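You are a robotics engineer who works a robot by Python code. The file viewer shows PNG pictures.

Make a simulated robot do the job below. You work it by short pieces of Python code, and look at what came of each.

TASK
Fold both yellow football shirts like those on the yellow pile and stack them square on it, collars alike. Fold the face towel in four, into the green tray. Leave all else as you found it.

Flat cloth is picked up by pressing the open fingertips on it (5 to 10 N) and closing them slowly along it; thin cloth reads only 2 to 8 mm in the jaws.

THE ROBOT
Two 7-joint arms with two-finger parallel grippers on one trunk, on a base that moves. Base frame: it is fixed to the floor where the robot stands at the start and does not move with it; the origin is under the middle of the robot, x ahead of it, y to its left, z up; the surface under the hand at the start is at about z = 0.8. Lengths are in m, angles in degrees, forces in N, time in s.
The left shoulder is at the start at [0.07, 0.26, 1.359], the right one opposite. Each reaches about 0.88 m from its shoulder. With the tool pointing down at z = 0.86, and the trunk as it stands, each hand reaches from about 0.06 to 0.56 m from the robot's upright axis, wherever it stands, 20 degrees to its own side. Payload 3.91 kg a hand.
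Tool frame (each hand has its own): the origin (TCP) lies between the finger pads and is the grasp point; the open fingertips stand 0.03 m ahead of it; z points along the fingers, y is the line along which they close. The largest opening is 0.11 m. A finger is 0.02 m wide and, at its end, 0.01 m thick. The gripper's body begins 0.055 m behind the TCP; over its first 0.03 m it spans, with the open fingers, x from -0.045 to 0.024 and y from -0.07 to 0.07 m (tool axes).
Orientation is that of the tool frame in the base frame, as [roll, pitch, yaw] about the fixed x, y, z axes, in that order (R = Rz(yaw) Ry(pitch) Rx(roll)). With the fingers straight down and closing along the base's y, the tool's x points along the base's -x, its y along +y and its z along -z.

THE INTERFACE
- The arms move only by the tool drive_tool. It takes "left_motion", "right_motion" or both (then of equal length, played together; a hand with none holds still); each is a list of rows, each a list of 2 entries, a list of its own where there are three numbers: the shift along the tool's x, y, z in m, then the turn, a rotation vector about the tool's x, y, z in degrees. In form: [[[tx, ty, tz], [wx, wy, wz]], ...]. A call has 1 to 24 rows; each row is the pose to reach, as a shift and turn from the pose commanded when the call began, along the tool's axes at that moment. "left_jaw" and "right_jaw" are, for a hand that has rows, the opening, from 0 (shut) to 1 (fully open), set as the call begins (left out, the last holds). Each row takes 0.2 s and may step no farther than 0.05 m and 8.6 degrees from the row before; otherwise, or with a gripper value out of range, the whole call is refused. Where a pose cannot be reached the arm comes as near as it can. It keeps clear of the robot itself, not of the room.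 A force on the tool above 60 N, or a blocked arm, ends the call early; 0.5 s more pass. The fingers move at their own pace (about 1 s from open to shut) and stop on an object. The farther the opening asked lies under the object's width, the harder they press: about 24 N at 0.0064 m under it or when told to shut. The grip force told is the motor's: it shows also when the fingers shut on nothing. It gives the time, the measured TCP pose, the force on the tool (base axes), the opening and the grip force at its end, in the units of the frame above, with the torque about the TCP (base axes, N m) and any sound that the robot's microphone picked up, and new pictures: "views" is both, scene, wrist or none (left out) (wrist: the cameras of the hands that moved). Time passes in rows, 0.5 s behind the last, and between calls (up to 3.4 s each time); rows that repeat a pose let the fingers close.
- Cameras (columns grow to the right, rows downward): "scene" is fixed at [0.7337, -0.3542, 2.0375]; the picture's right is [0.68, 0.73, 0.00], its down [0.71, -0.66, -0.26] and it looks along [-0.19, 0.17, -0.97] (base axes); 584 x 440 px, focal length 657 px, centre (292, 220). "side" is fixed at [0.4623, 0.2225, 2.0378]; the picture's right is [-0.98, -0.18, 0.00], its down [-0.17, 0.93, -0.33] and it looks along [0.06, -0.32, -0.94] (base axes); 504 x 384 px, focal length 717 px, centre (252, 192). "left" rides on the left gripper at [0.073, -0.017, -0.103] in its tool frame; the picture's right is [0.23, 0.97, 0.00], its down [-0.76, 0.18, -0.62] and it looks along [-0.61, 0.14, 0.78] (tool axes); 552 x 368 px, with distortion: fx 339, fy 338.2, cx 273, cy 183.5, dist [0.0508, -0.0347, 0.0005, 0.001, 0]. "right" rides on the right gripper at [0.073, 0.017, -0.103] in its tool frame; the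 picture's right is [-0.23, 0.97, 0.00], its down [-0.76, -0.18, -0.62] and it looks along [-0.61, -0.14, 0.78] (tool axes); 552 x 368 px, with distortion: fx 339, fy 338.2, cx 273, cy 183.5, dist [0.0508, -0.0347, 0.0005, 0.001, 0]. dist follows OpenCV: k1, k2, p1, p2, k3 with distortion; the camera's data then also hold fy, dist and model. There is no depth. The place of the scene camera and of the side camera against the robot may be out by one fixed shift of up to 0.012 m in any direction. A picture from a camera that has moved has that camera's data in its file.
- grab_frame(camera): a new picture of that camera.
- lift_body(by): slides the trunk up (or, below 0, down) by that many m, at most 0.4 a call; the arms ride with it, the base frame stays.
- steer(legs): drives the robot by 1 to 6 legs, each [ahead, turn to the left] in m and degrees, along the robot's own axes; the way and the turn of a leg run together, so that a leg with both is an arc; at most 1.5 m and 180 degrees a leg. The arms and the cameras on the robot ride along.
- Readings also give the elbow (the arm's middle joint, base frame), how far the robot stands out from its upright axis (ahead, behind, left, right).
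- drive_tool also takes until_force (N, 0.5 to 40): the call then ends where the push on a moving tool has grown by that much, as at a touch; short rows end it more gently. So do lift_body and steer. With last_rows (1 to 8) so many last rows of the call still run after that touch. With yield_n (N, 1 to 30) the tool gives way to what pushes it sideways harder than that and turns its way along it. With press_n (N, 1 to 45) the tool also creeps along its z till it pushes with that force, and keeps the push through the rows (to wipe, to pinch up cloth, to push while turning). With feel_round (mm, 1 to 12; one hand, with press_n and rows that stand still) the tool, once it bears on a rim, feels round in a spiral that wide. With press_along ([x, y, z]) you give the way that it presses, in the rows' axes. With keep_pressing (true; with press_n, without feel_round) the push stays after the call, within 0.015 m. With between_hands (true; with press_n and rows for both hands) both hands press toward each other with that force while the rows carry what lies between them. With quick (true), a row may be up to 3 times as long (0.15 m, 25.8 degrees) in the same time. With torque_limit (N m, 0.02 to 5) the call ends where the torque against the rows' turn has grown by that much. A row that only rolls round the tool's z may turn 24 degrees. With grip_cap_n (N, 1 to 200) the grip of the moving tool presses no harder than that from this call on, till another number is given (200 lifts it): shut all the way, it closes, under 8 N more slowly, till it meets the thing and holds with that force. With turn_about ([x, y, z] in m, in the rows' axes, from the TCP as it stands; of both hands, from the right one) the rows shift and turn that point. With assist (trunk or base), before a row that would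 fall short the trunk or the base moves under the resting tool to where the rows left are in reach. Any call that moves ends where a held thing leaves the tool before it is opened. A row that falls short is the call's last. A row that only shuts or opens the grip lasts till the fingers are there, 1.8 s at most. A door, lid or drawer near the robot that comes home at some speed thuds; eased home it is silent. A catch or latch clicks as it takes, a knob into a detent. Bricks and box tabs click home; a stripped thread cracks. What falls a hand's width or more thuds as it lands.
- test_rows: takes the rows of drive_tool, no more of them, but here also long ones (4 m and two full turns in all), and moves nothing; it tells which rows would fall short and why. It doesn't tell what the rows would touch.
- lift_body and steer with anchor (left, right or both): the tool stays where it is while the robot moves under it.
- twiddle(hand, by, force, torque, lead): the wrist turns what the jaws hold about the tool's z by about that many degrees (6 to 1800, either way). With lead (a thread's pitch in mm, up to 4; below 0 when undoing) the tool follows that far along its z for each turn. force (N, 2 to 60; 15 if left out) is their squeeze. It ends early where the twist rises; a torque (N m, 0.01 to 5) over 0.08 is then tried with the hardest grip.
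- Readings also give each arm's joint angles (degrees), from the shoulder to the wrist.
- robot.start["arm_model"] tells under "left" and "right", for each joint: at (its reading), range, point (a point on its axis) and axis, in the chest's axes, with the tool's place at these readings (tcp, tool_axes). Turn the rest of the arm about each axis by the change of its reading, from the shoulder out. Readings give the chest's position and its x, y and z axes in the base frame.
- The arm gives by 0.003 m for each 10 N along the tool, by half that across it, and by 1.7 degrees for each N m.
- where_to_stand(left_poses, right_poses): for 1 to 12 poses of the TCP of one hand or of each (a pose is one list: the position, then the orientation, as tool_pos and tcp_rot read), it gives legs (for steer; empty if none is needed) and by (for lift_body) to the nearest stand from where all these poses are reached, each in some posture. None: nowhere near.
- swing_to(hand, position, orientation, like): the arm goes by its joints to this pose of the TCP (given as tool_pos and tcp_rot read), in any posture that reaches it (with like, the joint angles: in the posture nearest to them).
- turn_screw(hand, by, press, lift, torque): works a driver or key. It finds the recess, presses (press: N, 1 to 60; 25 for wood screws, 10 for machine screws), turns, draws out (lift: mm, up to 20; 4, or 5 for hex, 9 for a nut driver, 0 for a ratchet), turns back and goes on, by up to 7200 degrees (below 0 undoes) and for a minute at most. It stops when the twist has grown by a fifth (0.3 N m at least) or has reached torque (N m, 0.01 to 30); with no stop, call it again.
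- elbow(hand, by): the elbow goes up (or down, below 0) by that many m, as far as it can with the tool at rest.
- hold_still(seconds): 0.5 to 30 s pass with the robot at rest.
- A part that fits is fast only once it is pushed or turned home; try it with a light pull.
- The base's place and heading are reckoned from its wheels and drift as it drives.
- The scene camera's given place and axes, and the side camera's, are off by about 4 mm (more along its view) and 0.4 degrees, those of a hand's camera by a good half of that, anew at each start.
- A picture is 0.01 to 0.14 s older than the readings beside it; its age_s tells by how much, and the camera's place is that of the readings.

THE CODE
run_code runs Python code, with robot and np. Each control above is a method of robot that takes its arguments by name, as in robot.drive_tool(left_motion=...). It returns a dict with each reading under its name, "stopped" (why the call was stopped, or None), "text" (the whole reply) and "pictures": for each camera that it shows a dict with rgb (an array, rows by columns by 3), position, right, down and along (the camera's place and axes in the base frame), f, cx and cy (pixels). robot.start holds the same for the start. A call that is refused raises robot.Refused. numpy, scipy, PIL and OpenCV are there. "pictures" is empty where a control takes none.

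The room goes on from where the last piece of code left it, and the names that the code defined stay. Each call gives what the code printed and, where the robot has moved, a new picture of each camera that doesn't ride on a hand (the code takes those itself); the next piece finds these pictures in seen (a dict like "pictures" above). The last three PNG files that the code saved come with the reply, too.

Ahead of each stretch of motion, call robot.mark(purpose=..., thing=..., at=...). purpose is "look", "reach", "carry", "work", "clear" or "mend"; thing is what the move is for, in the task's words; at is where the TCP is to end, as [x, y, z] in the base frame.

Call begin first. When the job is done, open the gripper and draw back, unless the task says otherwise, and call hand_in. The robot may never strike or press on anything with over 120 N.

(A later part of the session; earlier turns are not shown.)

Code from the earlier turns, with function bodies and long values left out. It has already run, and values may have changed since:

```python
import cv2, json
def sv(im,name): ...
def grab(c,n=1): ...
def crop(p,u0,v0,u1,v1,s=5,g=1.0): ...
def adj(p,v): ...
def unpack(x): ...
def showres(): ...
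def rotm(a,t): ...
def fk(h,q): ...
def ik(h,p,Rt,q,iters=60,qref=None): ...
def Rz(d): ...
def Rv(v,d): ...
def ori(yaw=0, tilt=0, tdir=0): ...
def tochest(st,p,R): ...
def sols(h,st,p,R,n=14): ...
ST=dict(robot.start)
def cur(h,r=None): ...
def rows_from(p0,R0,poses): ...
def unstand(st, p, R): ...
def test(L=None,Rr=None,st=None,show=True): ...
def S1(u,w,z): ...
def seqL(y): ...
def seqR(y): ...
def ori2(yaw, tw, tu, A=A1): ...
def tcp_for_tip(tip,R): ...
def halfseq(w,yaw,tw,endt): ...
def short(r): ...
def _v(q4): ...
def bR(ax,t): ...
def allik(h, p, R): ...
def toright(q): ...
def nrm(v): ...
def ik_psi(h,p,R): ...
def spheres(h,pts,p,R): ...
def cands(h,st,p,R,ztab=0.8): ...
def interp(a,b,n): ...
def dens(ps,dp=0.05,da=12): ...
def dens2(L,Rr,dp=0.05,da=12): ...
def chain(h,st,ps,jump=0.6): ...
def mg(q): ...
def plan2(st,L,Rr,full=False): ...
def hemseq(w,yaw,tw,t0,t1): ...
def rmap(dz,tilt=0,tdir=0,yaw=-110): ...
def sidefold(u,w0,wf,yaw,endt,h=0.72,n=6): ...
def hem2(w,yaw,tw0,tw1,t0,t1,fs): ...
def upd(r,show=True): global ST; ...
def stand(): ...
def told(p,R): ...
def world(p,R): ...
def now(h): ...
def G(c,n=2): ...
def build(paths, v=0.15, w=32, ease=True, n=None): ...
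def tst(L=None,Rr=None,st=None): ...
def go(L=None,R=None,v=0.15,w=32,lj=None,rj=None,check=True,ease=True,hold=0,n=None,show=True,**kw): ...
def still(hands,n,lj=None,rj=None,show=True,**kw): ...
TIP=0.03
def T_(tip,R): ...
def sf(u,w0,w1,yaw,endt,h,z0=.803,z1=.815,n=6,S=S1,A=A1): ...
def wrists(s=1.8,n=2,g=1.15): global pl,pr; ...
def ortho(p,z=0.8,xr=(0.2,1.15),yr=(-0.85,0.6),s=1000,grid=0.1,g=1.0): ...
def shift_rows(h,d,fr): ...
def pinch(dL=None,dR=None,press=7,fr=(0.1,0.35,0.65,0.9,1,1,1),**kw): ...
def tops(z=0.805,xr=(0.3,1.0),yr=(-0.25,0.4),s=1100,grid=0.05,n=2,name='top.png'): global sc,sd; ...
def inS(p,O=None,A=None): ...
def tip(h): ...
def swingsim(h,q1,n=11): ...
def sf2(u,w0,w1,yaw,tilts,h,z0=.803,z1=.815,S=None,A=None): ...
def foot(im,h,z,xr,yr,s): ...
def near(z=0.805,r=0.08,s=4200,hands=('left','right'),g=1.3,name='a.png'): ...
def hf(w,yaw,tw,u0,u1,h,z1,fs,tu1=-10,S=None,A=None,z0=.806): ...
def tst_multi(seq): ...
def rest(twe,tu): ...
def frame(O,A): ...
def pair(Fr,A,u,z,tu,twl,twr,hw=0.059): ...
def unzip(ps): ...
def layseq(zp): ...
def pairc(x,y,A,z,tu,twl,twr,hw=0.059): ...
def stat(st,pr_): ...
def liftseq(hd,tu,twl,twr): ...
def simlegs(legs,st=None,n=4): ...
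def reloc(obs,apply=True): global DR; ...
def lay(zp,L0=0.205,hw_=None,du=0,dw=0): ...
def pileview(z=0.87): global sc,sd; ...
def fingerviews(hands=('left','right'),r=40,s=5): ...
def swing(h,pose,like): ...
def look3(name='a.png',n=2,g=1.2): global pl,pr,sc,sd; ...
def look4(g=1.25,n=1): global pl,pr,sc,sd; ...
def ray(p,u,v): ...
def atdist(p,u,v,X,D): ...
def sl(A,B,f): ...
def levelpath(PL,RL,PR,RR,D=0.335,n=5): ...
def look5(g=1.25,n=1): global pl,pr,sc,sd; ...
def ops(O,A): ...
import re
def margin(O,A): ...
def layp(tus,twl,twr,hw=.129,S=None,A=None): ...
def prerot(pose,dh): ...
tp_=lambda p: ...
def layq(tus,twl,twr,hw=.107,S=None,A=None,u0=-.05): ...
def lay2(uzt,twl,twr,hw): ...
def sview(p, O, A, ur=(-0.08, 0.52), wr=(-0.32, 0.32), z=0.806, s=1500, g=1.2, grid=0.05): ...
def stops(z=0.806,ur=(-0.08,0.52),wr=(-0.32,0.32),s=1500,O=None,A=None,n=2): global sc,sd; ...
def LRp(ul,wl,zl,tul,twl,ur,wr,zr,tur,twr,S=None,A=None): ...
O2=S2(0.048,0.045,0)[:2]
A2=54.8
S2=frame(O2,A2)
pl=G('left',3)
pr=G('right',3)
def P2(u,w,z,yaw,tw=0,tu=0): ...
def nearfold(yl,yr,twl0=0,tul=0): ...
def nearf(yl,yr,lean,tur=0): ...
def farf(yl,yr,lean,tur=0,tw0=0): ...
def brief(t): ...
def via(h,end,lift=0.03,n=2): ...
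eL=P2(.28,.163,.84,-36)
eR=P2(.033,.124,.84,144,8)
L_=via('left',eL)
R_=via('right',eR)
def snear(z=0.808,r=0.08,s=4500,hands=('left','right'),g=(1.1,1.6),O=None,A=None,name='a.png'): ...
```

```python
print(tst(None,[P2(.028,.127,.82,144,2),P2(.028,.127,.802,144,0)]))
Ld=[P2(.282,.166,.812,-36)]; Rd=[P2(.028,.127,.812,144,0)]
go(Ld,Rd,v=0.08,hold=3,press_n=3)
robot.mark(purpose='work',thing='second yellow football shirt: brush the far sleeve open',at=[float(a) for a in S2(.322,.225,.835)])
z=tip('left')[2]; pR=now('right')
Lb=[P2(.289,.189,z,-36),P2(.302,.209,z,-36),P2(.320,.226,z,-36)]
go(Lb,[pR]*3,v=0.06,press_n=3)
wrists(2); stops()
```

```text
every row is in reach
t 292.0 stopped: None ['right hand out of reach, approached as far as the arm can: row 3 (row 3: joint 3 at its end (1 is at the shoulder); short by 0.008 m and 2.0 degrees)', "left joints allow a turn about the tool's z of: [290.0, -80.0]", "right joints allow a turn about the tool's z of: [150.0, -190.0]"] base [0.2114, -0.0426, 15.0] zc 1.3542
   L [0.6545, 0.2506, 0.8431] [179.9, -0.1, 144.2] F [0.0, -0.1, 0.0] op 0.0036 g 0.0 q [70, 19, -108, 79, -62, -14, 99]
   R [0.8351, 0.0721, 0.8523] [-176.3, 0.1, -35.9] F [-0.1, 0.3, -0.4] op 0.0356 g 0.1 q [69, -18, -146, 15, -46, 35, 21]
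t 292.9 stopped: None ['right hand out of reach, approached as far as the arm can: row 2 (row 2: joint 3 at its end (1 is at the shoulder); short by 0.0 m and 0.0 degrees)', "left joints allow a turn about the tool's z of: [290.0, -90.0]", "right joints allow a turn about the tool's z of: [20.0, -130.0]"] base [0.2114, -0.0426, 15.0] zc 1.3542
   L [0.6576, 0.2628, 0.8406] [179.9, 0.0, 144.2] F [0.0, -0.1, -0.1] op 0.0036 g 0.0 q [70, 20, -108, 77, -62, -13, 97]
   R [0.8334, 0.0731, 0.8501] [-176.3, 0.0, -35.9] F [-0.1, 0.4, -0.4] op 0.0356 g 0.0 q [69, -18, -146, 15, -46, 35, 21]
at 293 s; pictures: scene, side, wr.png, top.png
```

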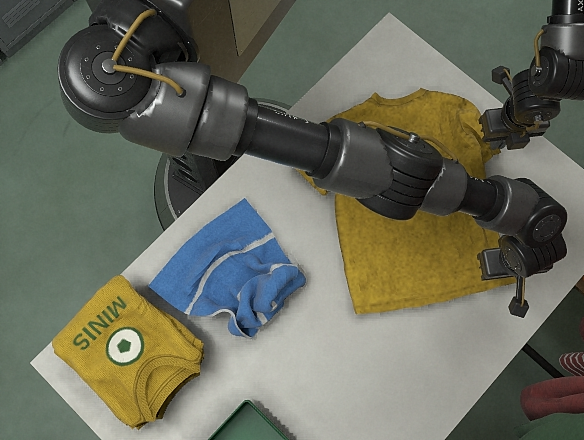

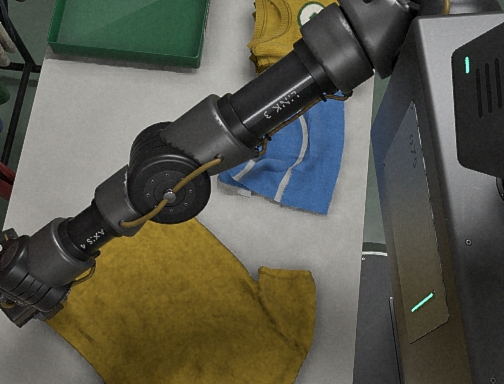

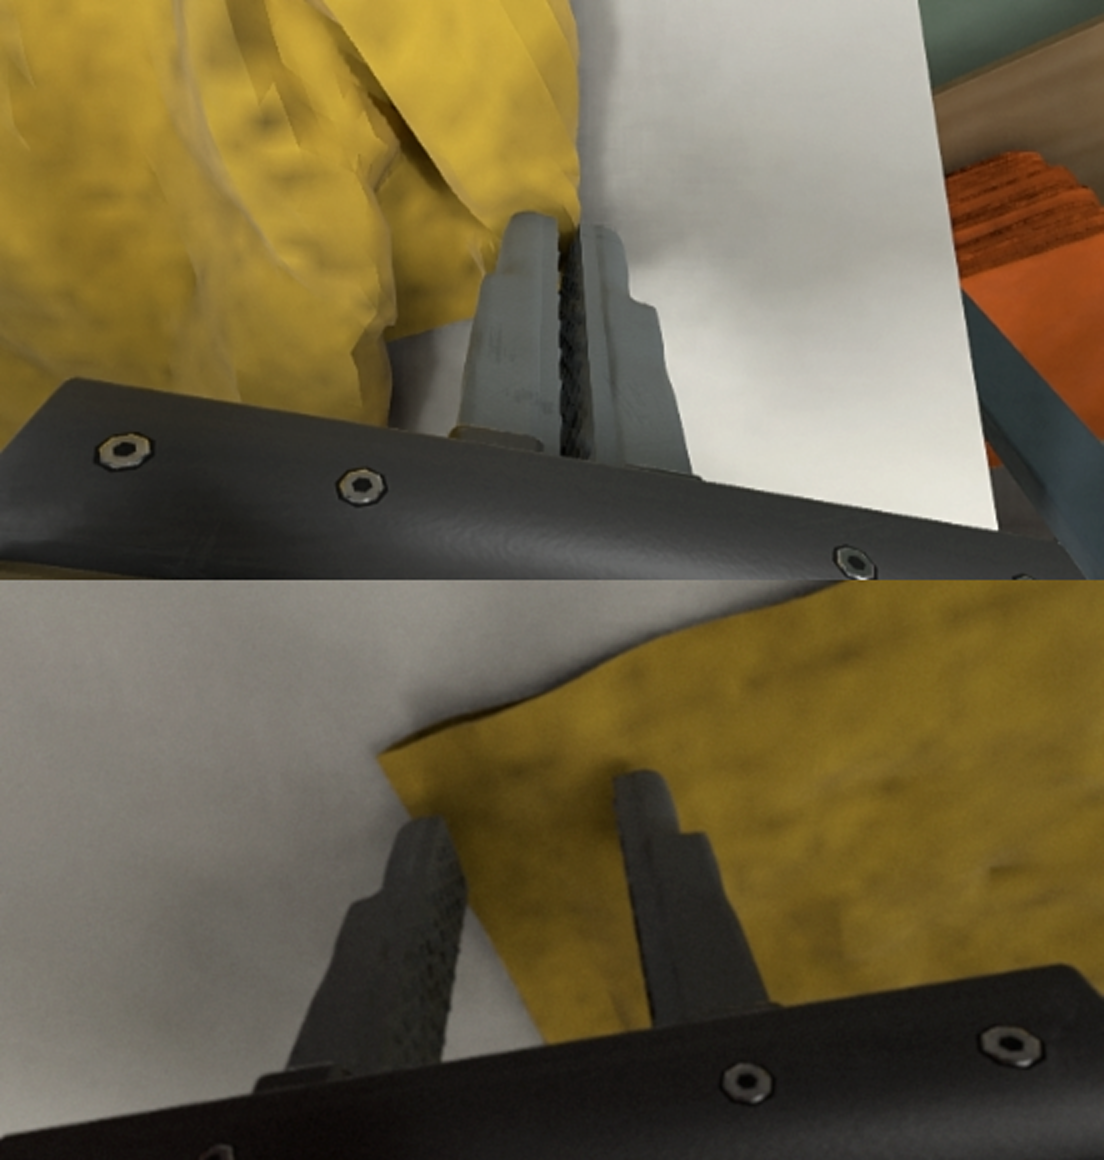

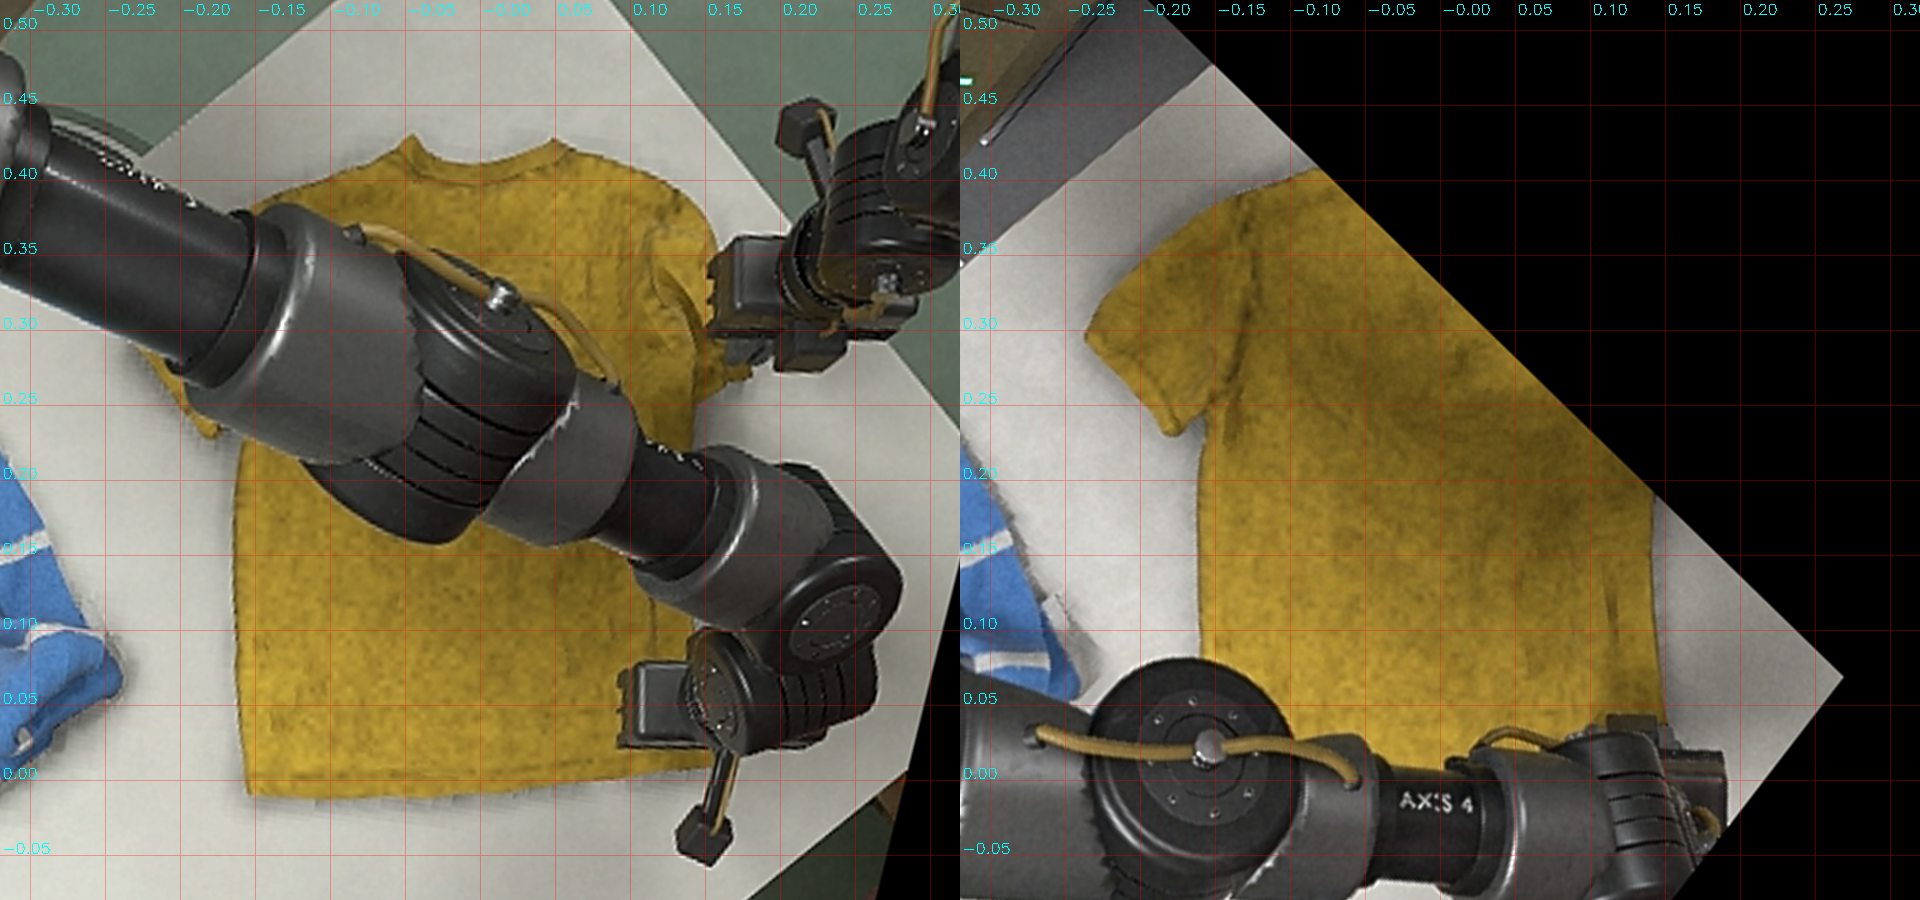

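```python
st=stand()
for dz in [0,-.04,-.06,-.08,-.10]:
    s2=(st[0],st[1],st[2],st[3]+dz)
    q,C,rad=cands('right',s2,*P2(.028,.127,.800,144,0))
    m=mg(q) if len(q) else np.array([-1]); print(dz,len(q),m.max(),np.degrees(q[m.argmax()]).round() if len(q) else None)
for dz in [-.06,-.08]:
    s2=(st[0],st[1],st[2],st[3]+dz)
    print(dz,'F',brief(tst_multi([(s2,a,b) for a,b in farf(-36,144,40,0,0)[1:]])),'N',brief(tst_multi([(s2,a,b) for a,b in nearf(-50,144,25)])))
```

```text
0 0 -1 None
-0.04 16 10.917538427272143 [ 54. -12. -19.  23. -33. -75. -76.]
-0.06 17 11.825616327136776 [ 55. -11. -19.  25. -43. -77. -68.]
-0.08 23 12.318582715871534 [ 57. -11. -19.  24. -52. -77. -58.]
-0.1 28 12.543219326151547 [ 61. -10. -21.  21. -61. -74. -50.]
-0.06 F OK N OK
-0.08 F OK N OK
at 293 s; pictures: scene, side
```

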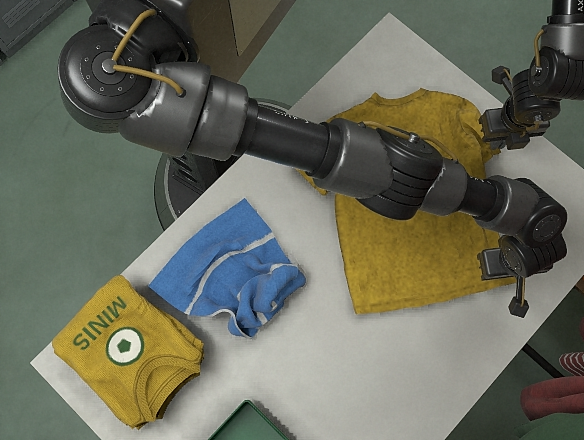

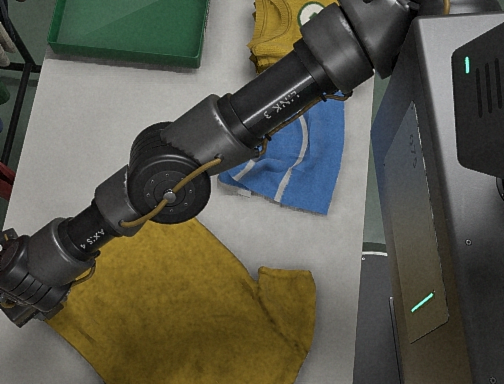

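```python
robot.mark(purpose='reach',thing='second yellow football shirt: far sleeve and hem corner',at=[float(a) for a in S2(.028,.127,.835)])
r=upd(robot.lift_body(by=-0.07,anchor='both'))
print(inS(tip('left'),O2,A2),inS(tip('right'),O2,A2),tip('left')[2],tip('right')[2])
go([P2(.281,.169,.815,-36),P2(.281,.168,.807,-36)],[P2(.028,.127,.813,144,0),P2(.028,.127,.807,144,0)],n=3,hold=4,press_n=4)
wrists(2)
```

```text
t 295.0 stopped: None ['right hand out of reach, approached as far as the arm can: row 1'] base [0.2114, -0.0426, 15.0] zc 1.3534
   L [0.6581, 0.2627, 0.8408] [179.9, 0.0, 144.2] F [0.0, -0.3, -0.1] op 0.0036 g 0.1 q [70, 20, -108, 77, -62, -13, 97]
   R [0.8339, 0.0732, 0.8498] [-176.3, 0.0, -35.9] F [0.0, 0.2, -0.6] op 0.0356 g 0.1 q [71, -17, -146, 20, -44, 34, 24]
[0.2841 0.1767] [0.0312 0.1251] 0.8108000456926013 0.8198625314518346
Traceback (most recent call last):
  File "code152", line 4, in <module>
    go([P2(.281,.169,.815,-36),P2(.281,.168,.807,-36)],[P2(.028,.127,.813,144,0),P2(.028,.127,.807,144,0)],n=3,hold=4,press_n=4)
    ~~^^^^^^^^^^^^^^^^^^^^^^^^^^^^^^^^^^^^^^^^^^^^^^^^^^^^^^^^^^^^^^^^^^^^^^^^^^^^^^^^^^^^^^^^^^^^^^^^^^^^^^^^^^^^^^^^^^^^^^^^^^
  File "code17", line 42, in go
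    if 'fall short' in r['text'] and 'would fall short' in r['text']: raise RuntimeError('%d rows: '%N+r['text'])
                                                                      ^^^^^^^^^^^^^^^^^^^^^^^^^^^^^^^^^^^^^^^^^^^
RuntimeError: 7 rows: right hand would fall short: row 1, 2, 3, 4, 5, 6, 7 (row 1: joint 3 at its end (1 is at the shoulder); short by 0.005 m and 2.0 degrees; another posture of the arm reaches the last pose; with assist the robot looks for a place from which the rows are in reach)
at 295 s; pictures: scene, side
```

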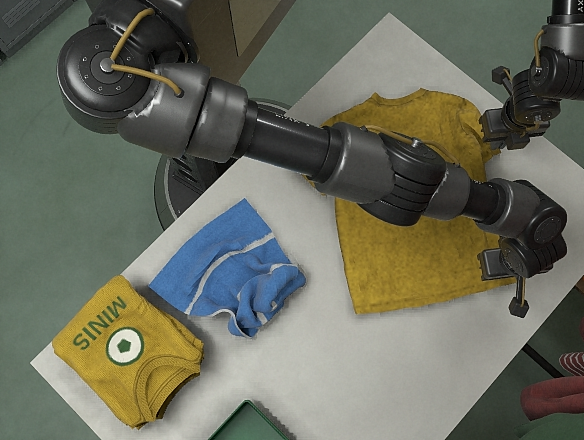

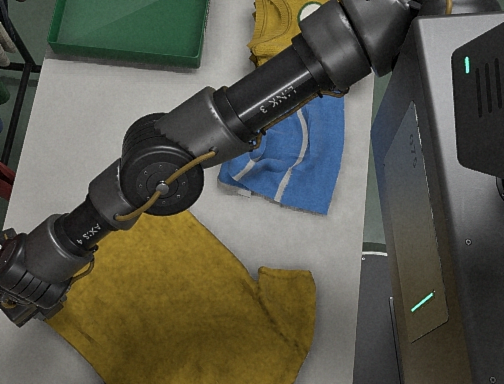

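```python
for tu in [-12,-18,-24,-30]:
    q,C,rad=cands('right',stand(),*P2(.028,.127,.800,144,0,tu)); k=q[:,2]<-1.2 if len(q) else []
    print(tu,len(q),mg(q[k]).max() if np.any(k) else None,brief(tst(None,[P2(.03,.125,.822,144,3,tu/2),P2(.028,.127,.82,144,0,tu),P2(.028,.127,.80,144,0,tu)])))
    print('    ',brief(tst(*unzip([(now('left'),P2(.03,.125,.822,144,3,tu/2))]+farf(-36,144,40,tu,0)[1:]))))
```

```text
-12 10 None right : row 2, 3 (row 2: joint 2, 3 at its end  0.005/6.0
     right : row 2, 3 (row 2: joint 3 at its end  0.017/6.0
-18 14 None right : row 2, 3 (row 2: joint 2, 3 at its end  0.006/7.0
     right : row 2, 3 (row 2: joint 2, 3 at its end  0.016/8.0
-24 16 None right : row 2, 3 (row 2: the arm would meet the robot's body 0.006/11.0
     right : row 2, 3 (row 2: the arm would meet the robot's body 0.018/11.0
-30 11 None right : row 2, 3 (row 2: joint 2, 3 at its end  0.008/15.0
     right : row 2, 3 (row 2: joint 2, 3 at its end  0.02/15.0
at 295 s; pictures: scene, side
```

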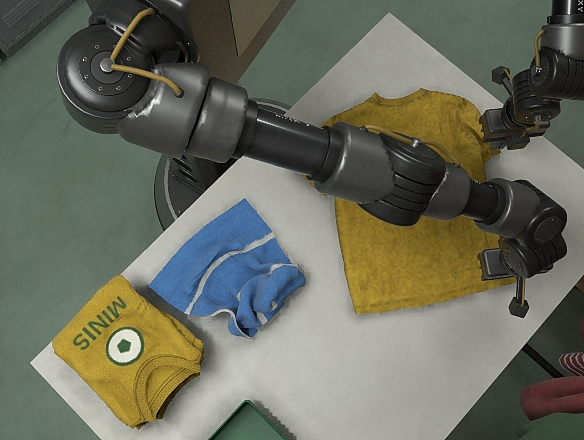

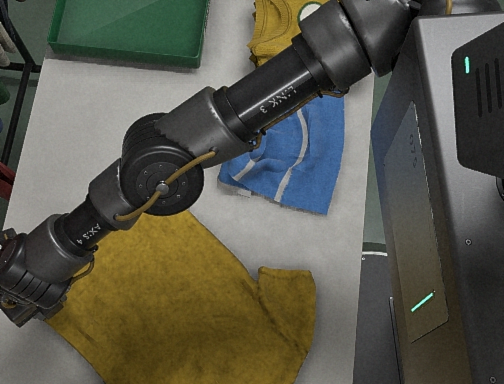

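```python
go([P2(.282,.172,.825,-36)],[P2(.029,.125,.838,144,11)],n=3)
r=upd(robot.lift_body(by=-0.07,anchor='both'))
print(tst([P2(.281,.169,.815,-36),P2(.281,.168,.807,-36)],[P2(.028,.127,.82,144,0),P2(.028,.127,.80,144,0)]))
```

```text
t 296.1 stopped: None ["left joints allow a turn about the tool's z of: [290.0, -80.0]", "right joints allow a turn about the tool's z of: [290.0, -210.0]"] base [0.2114, -0.0426, 15.0] zc 1.3535
   L [0.6565, 0.2579, 0.8552] [179.9, 0.0, 143.8] F [0.3, -0.2, -0.5] op 0.0036 g 0.1 q [72, 20, -108, 80, -63, -13, 98]
   R [0.8335, 0.0686, 0.8678] [-169.2, 0.4, -36.1] F [-0.3, 0.3, -0.4] op 0.0356 g 0.0 q [77, -4, -126, 46, -44, 10, 22]
t 297.9 stopped: None [] base [0.2114, -0.0426, 15.0] zc 1.2827
   L [0.6566, 0.2577, 0.8555] [179.9, 0.1, 143.8] F [0.2, -0.3, -0.1] op 0.0036 g 0.0 q [78, 23, -105, 90, -71, -11, 106]
   R [0.8334, 0.0686, 0.8685] [-169.1, 0.3, -36.1] F [-0.1, 0.5, -0.5] op 0.0356 g 0.0 q [85, 0, -120, 58, -52, 6, 25]
every row is in reach
at 298 s; pictures: scene, side
```

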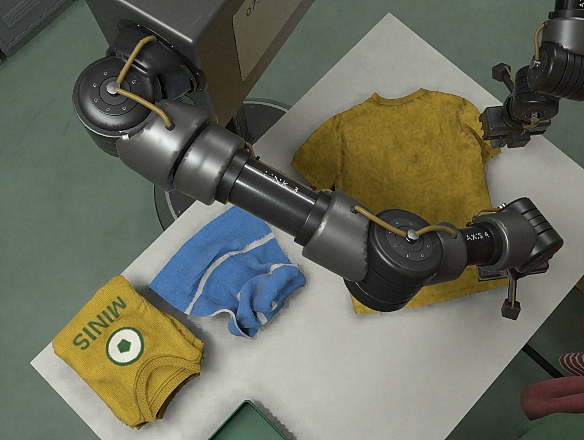

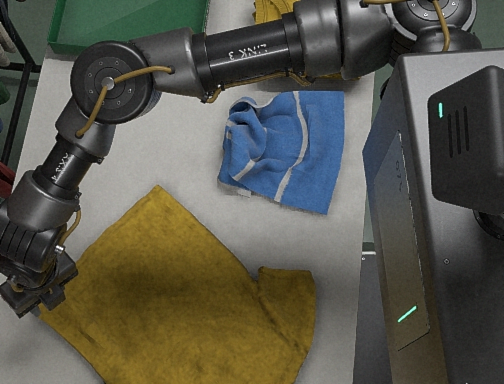

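```python
go([P2(.281,.169,.816,-36),P2(.281,.168,.808,-36)],[P2(.028,.127,.82,144,2),P2(.028,.127,.807,144,0)],n=3)
r=still(('left','right'),3,press_n=4)
wrists(2)
```

```text
t 299.3 stopped: None ["left joints allow a turn about the tool's z of: [290.0, -70.0]", "right joints allow a turn about the tool's z of: [150.0, -200.0]"] base [0.2114, -0.0426, 15.0] zc 1.2827
   L [0.6561, 0.2538, 0.8379] [-179.6, -0.1, 143.8] F [0.2, -0.3, -0.1] op 0.0036 g 0.1 q [77, 22, -105, 88, -69, -11, 104]
   R [0.8385, 0.0747, 0.8367] [-179.9, 0.2, -36.0] F [-0.3, 0.5, -0.4] op 0.0356 g 0.1 q [77, -18, -142, 21, -55, 37, 18]
t 300.7 stopped: None ["left joints allow a turn about the tool's z of: [290.0, -70.0]", "right joints allow a turn about the tool's z of: [150.0, -200.0]"] base [0.2114, -0.0426, 15.0] zc 1.2827
   L [0.6558, 0.2535, 0.8338] [-179.6, 0.0, 143.8] F [0.1, 0.2, 1.0] op 0.0033 g 0.1 q [76, 22, -105, 87, -69, -12, 104]
   R [0.8387, 0.0745, 0.8323] [-179.8, 0.2, -36.0] F [-0.1, 0.1, 2.8] op 0.0356 g 0.1 q [76, -19, -144, 20, -53, 38, 19]
at 301 s; pictures: scene, side, wr.png
```

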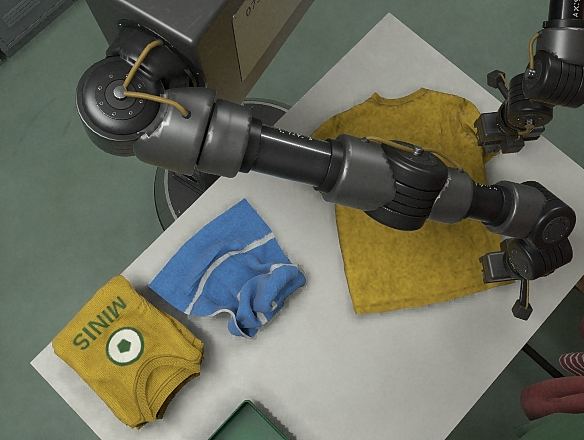

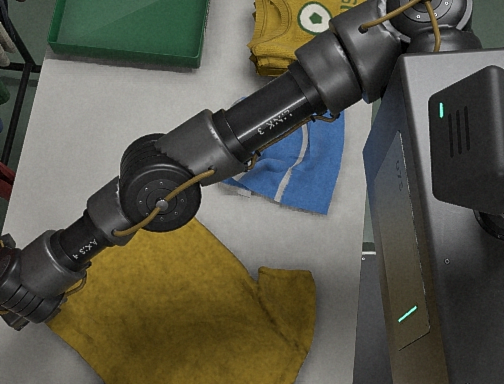

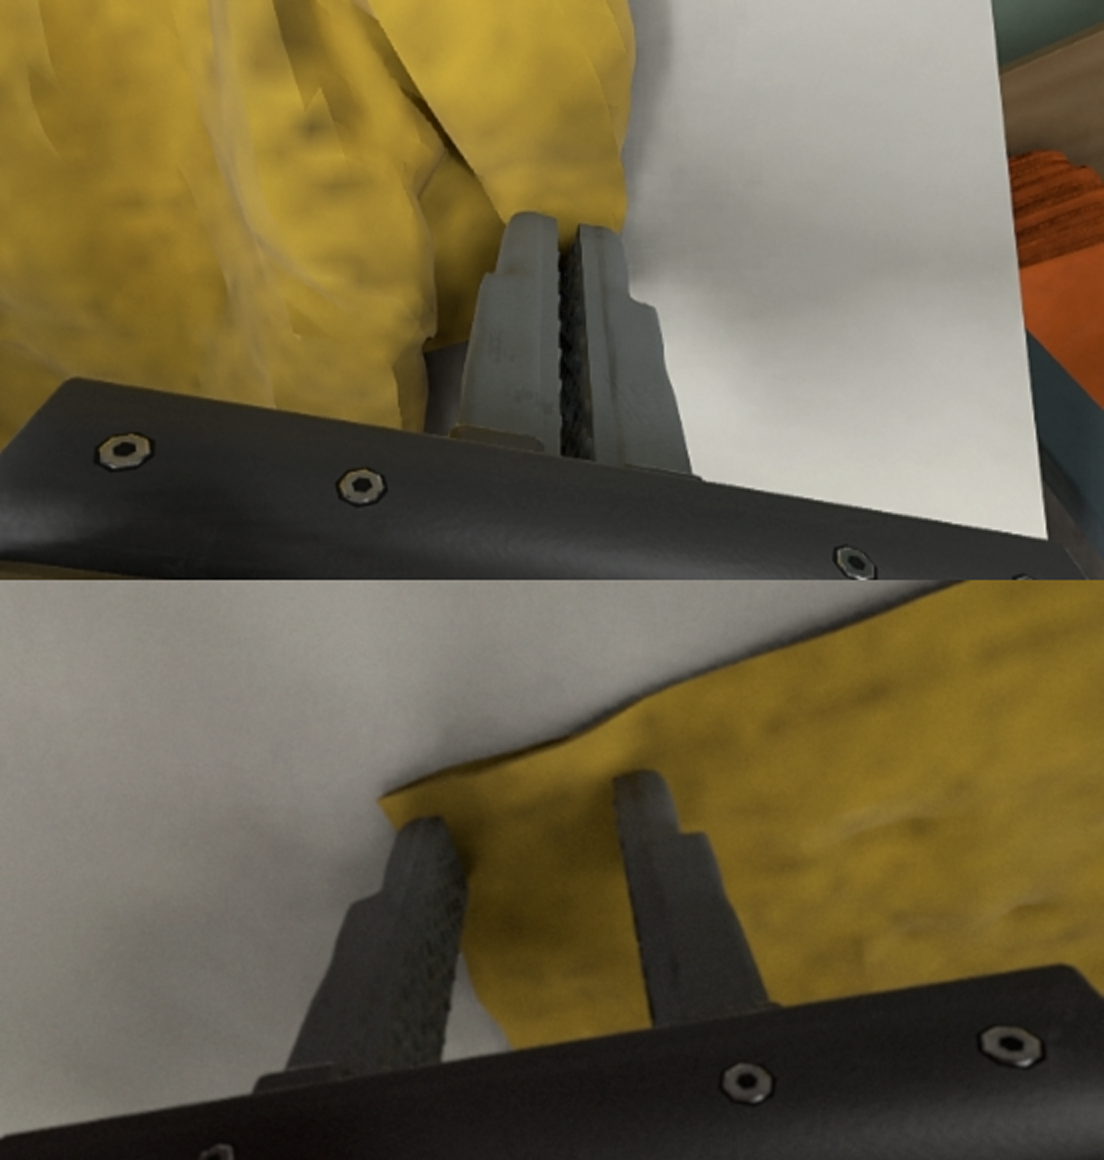

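```python
robot.mark(purpose='work',thing='second yellow football shirt: brush the far sleeve open',at=[float(a) for a in S2(.312,.225,.833)])
z=tip('left')[2]-0.0005
go([P2(.286,.189,z,-36),P2(.296,.208,z,-36),P2(.310,.224,z,-36)],None,v=0.06,press_n=3)
wrists(2); stops()
```

```text
t 302.7 stopped: None ["left joints allow a turn about the tool's z of: [280.0, -80.0]"] base [0.2114, -0.0426, 15.0] zc 1.2827
   L [0.6642, 0.3164, 0.8332] [180.0, 0.2, 144.3] F [0.3, -1.8, 2.8] op 0.0036 g 0.2 q [77, 28, -106, 83, -67, -9, 95]
   R [0.8386, 0.0743, 0.8323] [-179.8, 0.1, -36.0] F [0.0, 0.9, 2.3] op 0.0356 g 0.1 q [76, -19, -144, 20, -53, 38, 19]
at 304 s; pictures: scene, side, wr.png, top.png
```

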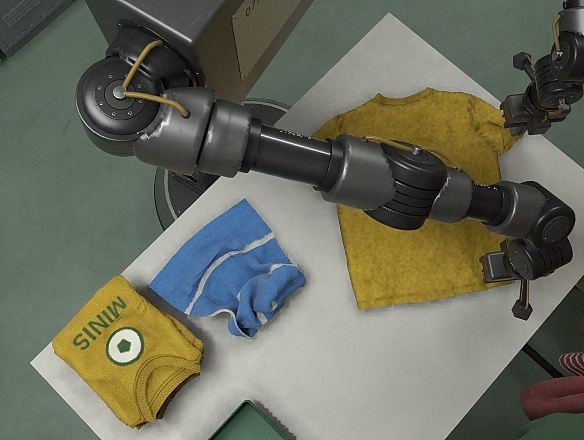

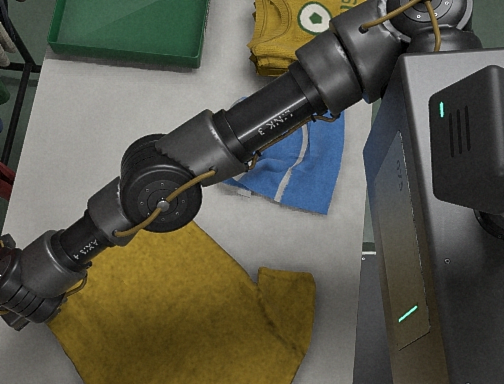

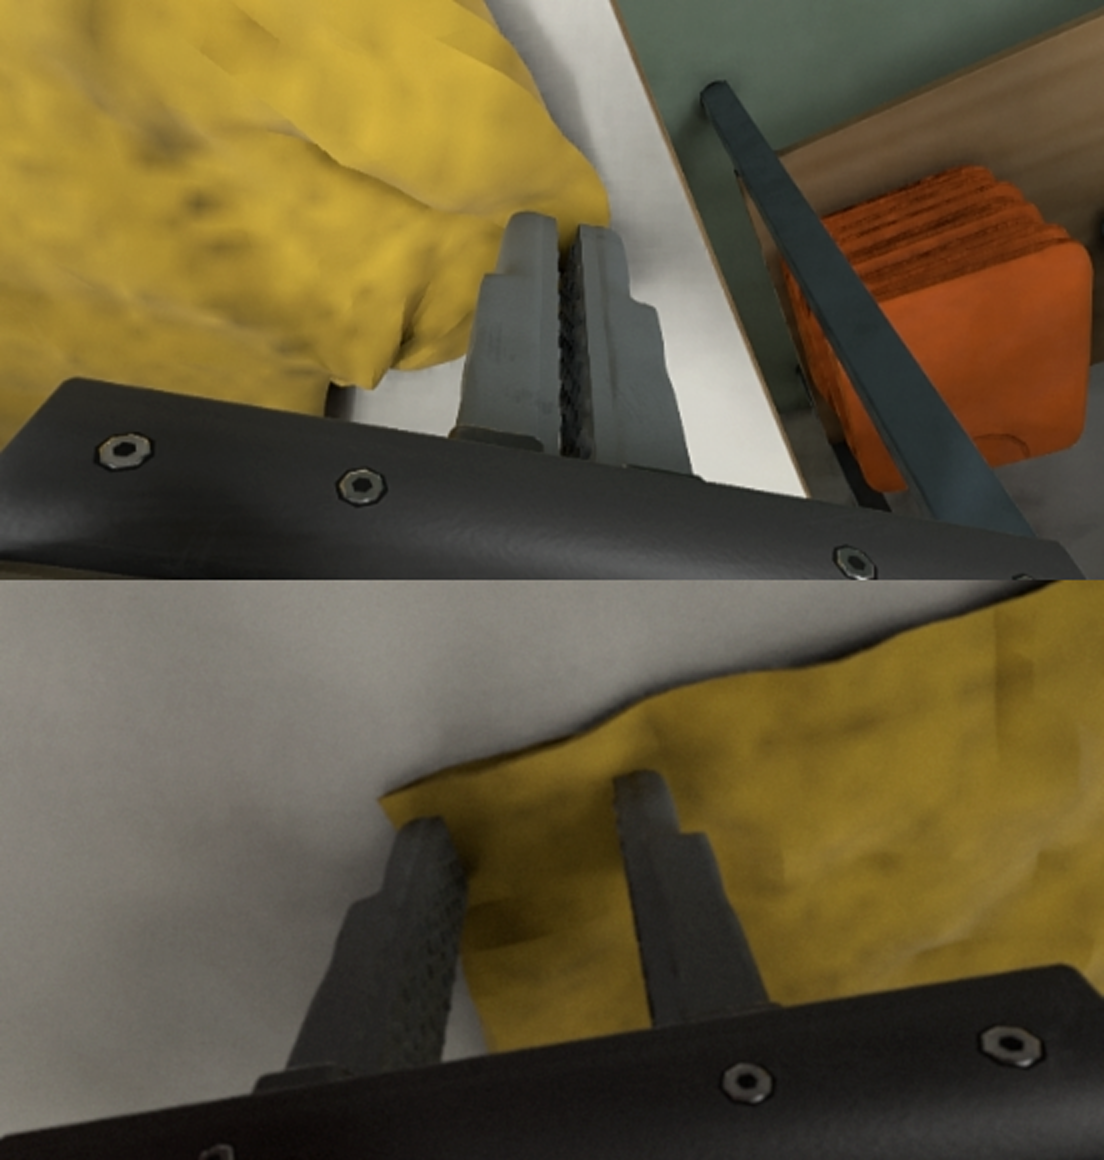

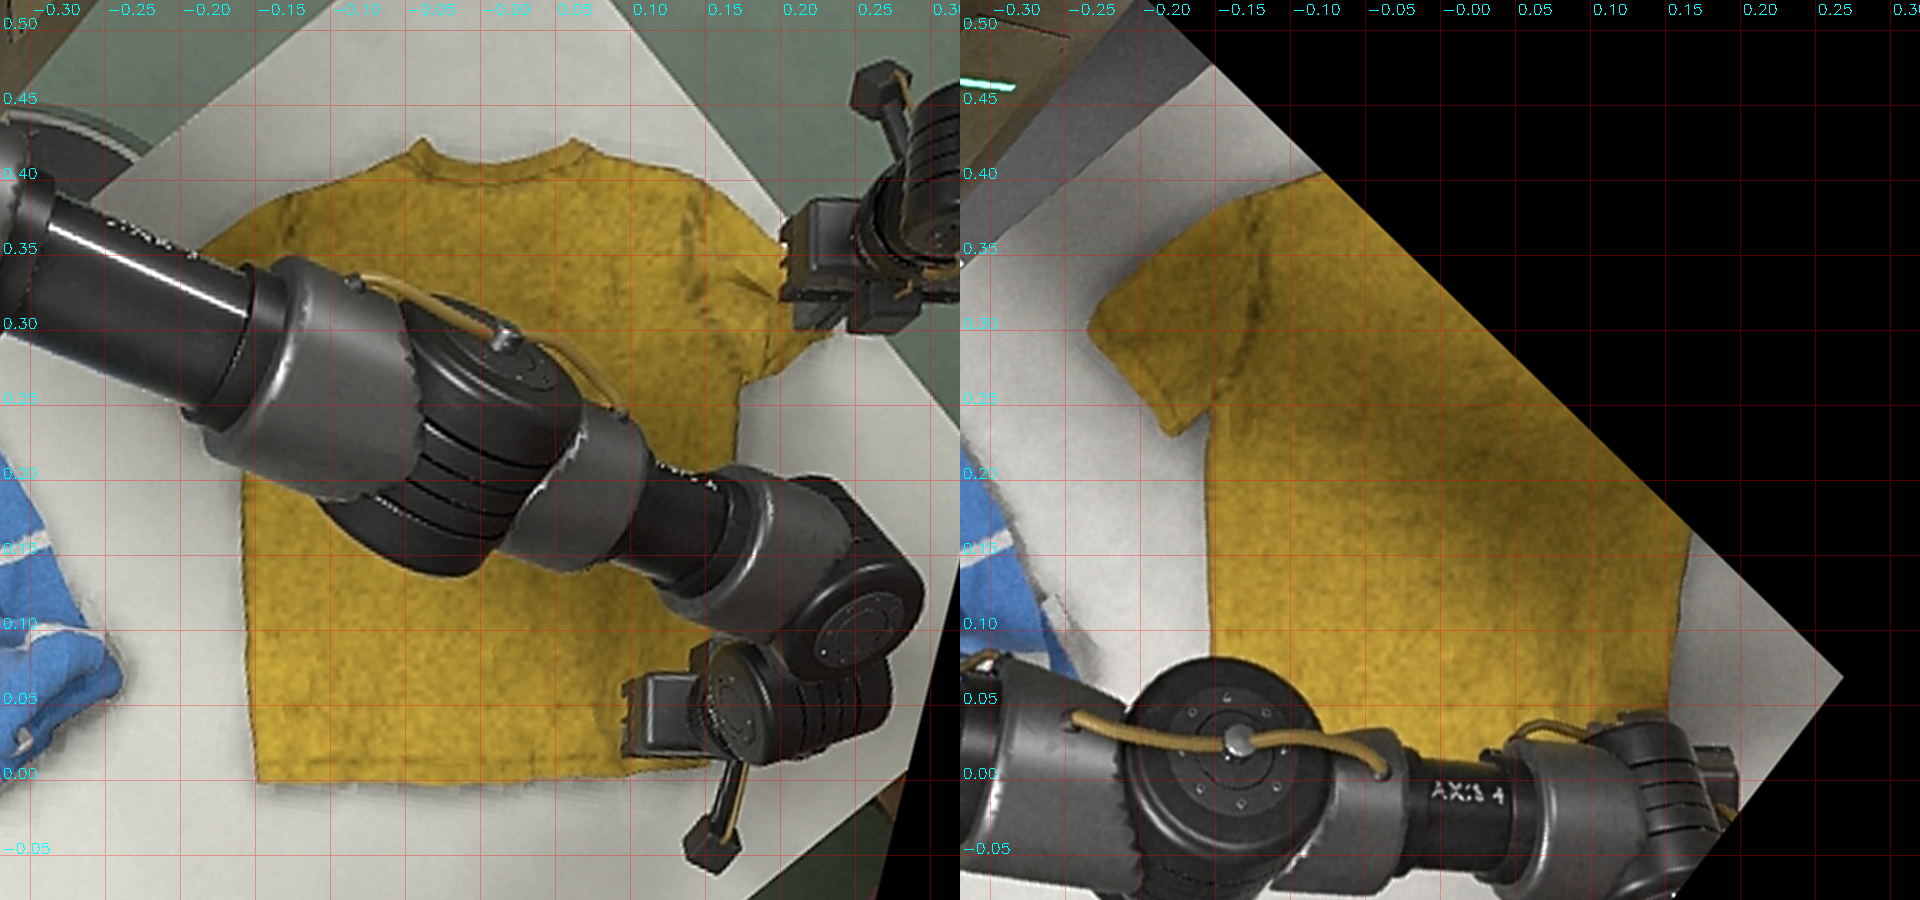

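```python
robot.mark(purpose='work',thing='second yellow football shirt: pinch the far side',at=[float(a) for a in S2(.31,.192,.833)])
go([P2(.310,.220,.817,-36),P2(.311,.207,.819,-36),P2(.311,.205,.809,-36)],None,n=4,lj=0.33)
r=still(('left','right'),3,press_n=7)
wrists(2); snear(z=0.806)
```

```text
t 305.5 stopped: None ["left joints allow a turn about the tool's z of: [280.0, -80.0]"] base [0.2114, -0.0426, 15.0] zc 1.2827
   L [0.6527, 0.3018, 0.8377] [179.9, -0.3, 143.9] F [0.2, -0.1, 0.0] op 0.0366 g 0.1 q [77, 27, -105, 87, -69, -11, 98]
   R [0.8387, 0.0745, 0.8323] [-179.9, 0.1, -36.0] F [-0.2, 0.5, 2.8] op 0.0356 g 0.1 q [76, -19, -144, 20, -53, 38, 19]
t 306.4 stopped: None ["left joints allow a turn about the tool's z of: [280.0, -80.0]", "right joints allow a turn about the tool's z of: [150.0, -200.0]"] base [0.2114, -0.0426, 15.0] zc 1.2828
   L [0.6517, 0.3014, 0.8324] [179.9, -0.2, 143.9] F [0.2, 0.3, 3.4] op 0.0366 g 0.1 q [76, 27, -105, 87, -68, -11, 98]
   R [0.8387, 0.0745, 0.832] [-179.9, 0.0, -36.1] F [-1.0, 0.4, 6.6] op 0.0356 g 0.0 q [76, -19, -146, 19, -52, 39, 20]
at 307 s; pictures: scene, side, wr.png, a.png
```

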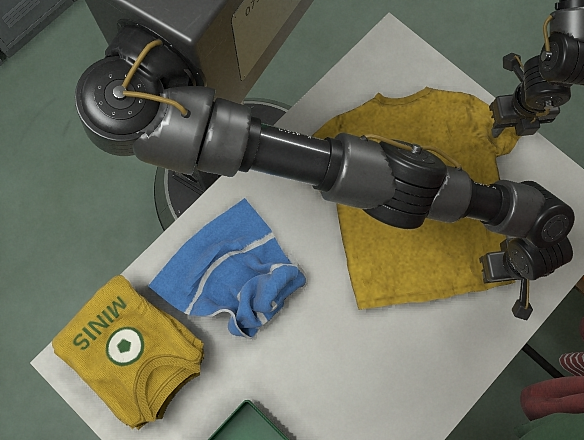

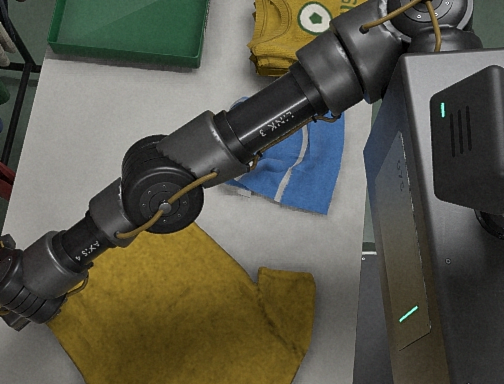

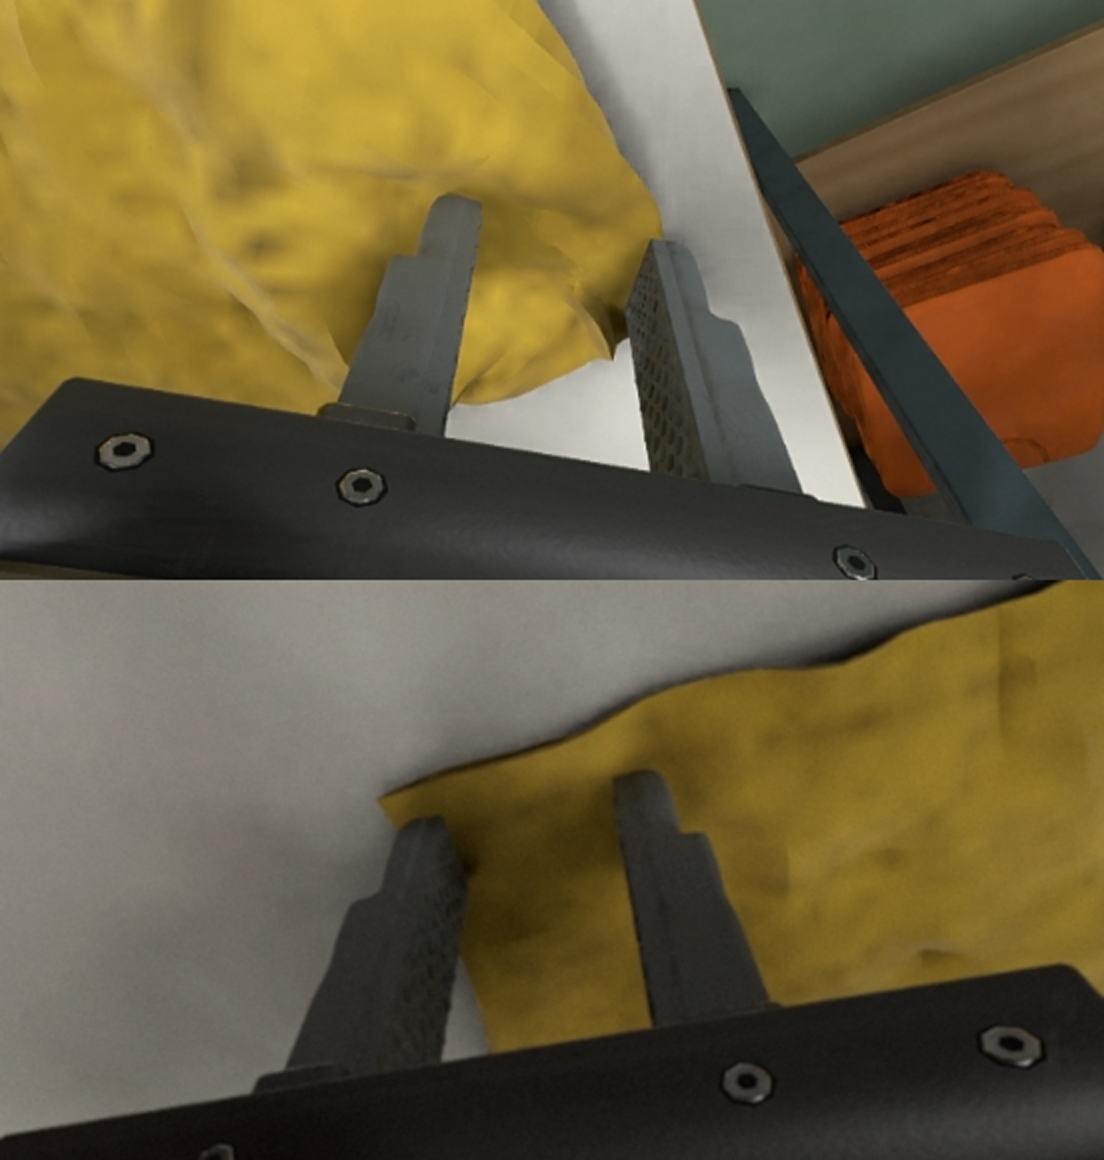

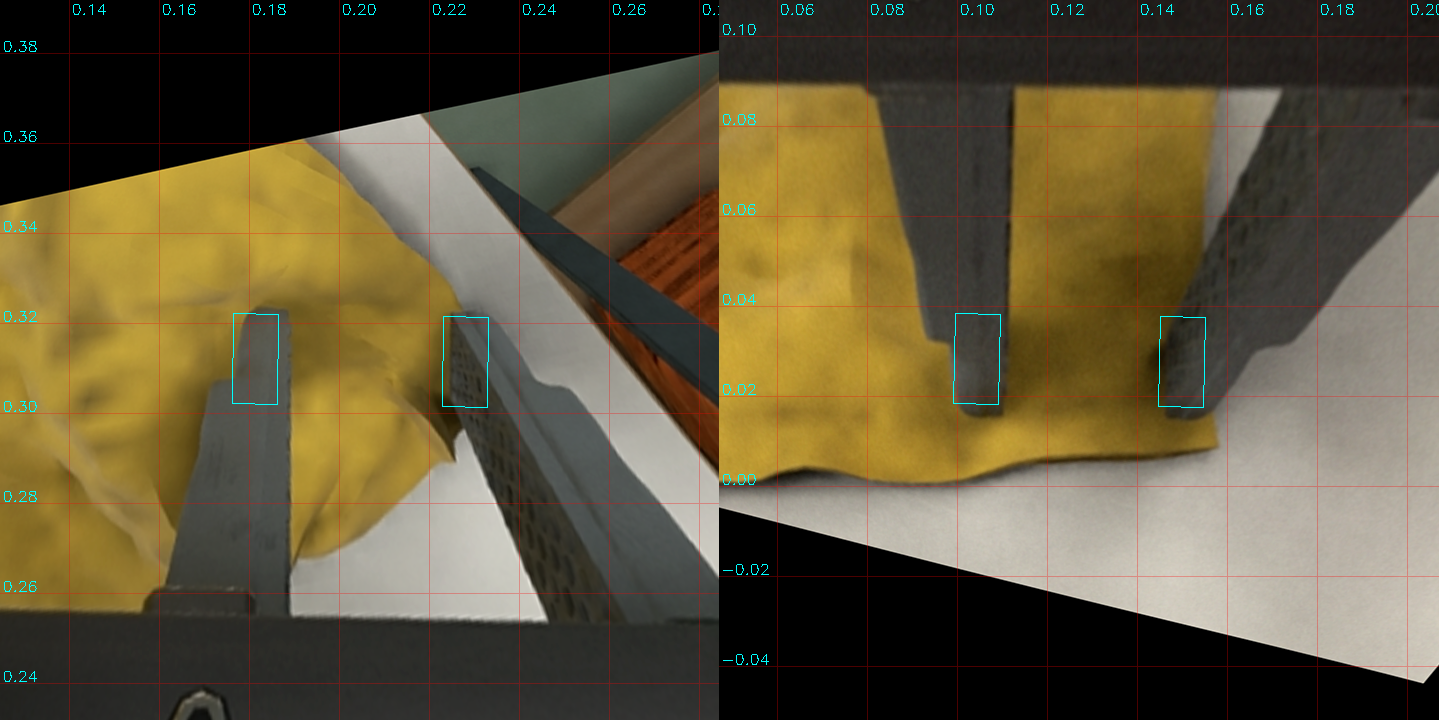

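```python
wv=S2(0,1,0)-S2(0,0,0); uv_=S2(1,0,0)-S2(0,0,0)
r=pinch(-0.013*wv,-0.013*wv,fr=(0.7,1,1,1,1,1))
wrists(2); print(inS(tip('left'),O2,A2),inS(tip('right'),O2,A2))
```

```text
t 307.9 stopped: None ["left joints allow a turn about the tool's z of: [290.0, -80.0]", "right joints allow a turn about the tool's z of: [160.0, -200.0]"] base [0.2114, -0.0426, 14.9] zc 1.2827
   L [0.6446, 0.2901, 0.8323] [-179.9, 0.1, 143.9] F [0.3, -1.3, 6.7] op 0.0033 g 18.0 q [76, 27, -105, 89, -68, -12, 100]
   R [0.8312, 0.064, 0.832] [-179.8, -0.2, -36.2] F [0.6, 1.7, 6.8] op 0.0069 g 2.1 q [77, -14, -130, 26, -60, 25, 13]
[0.3109 0.1912] [0.028  0.1142]
at 308 s; pictures: scene, side, wr.png
```

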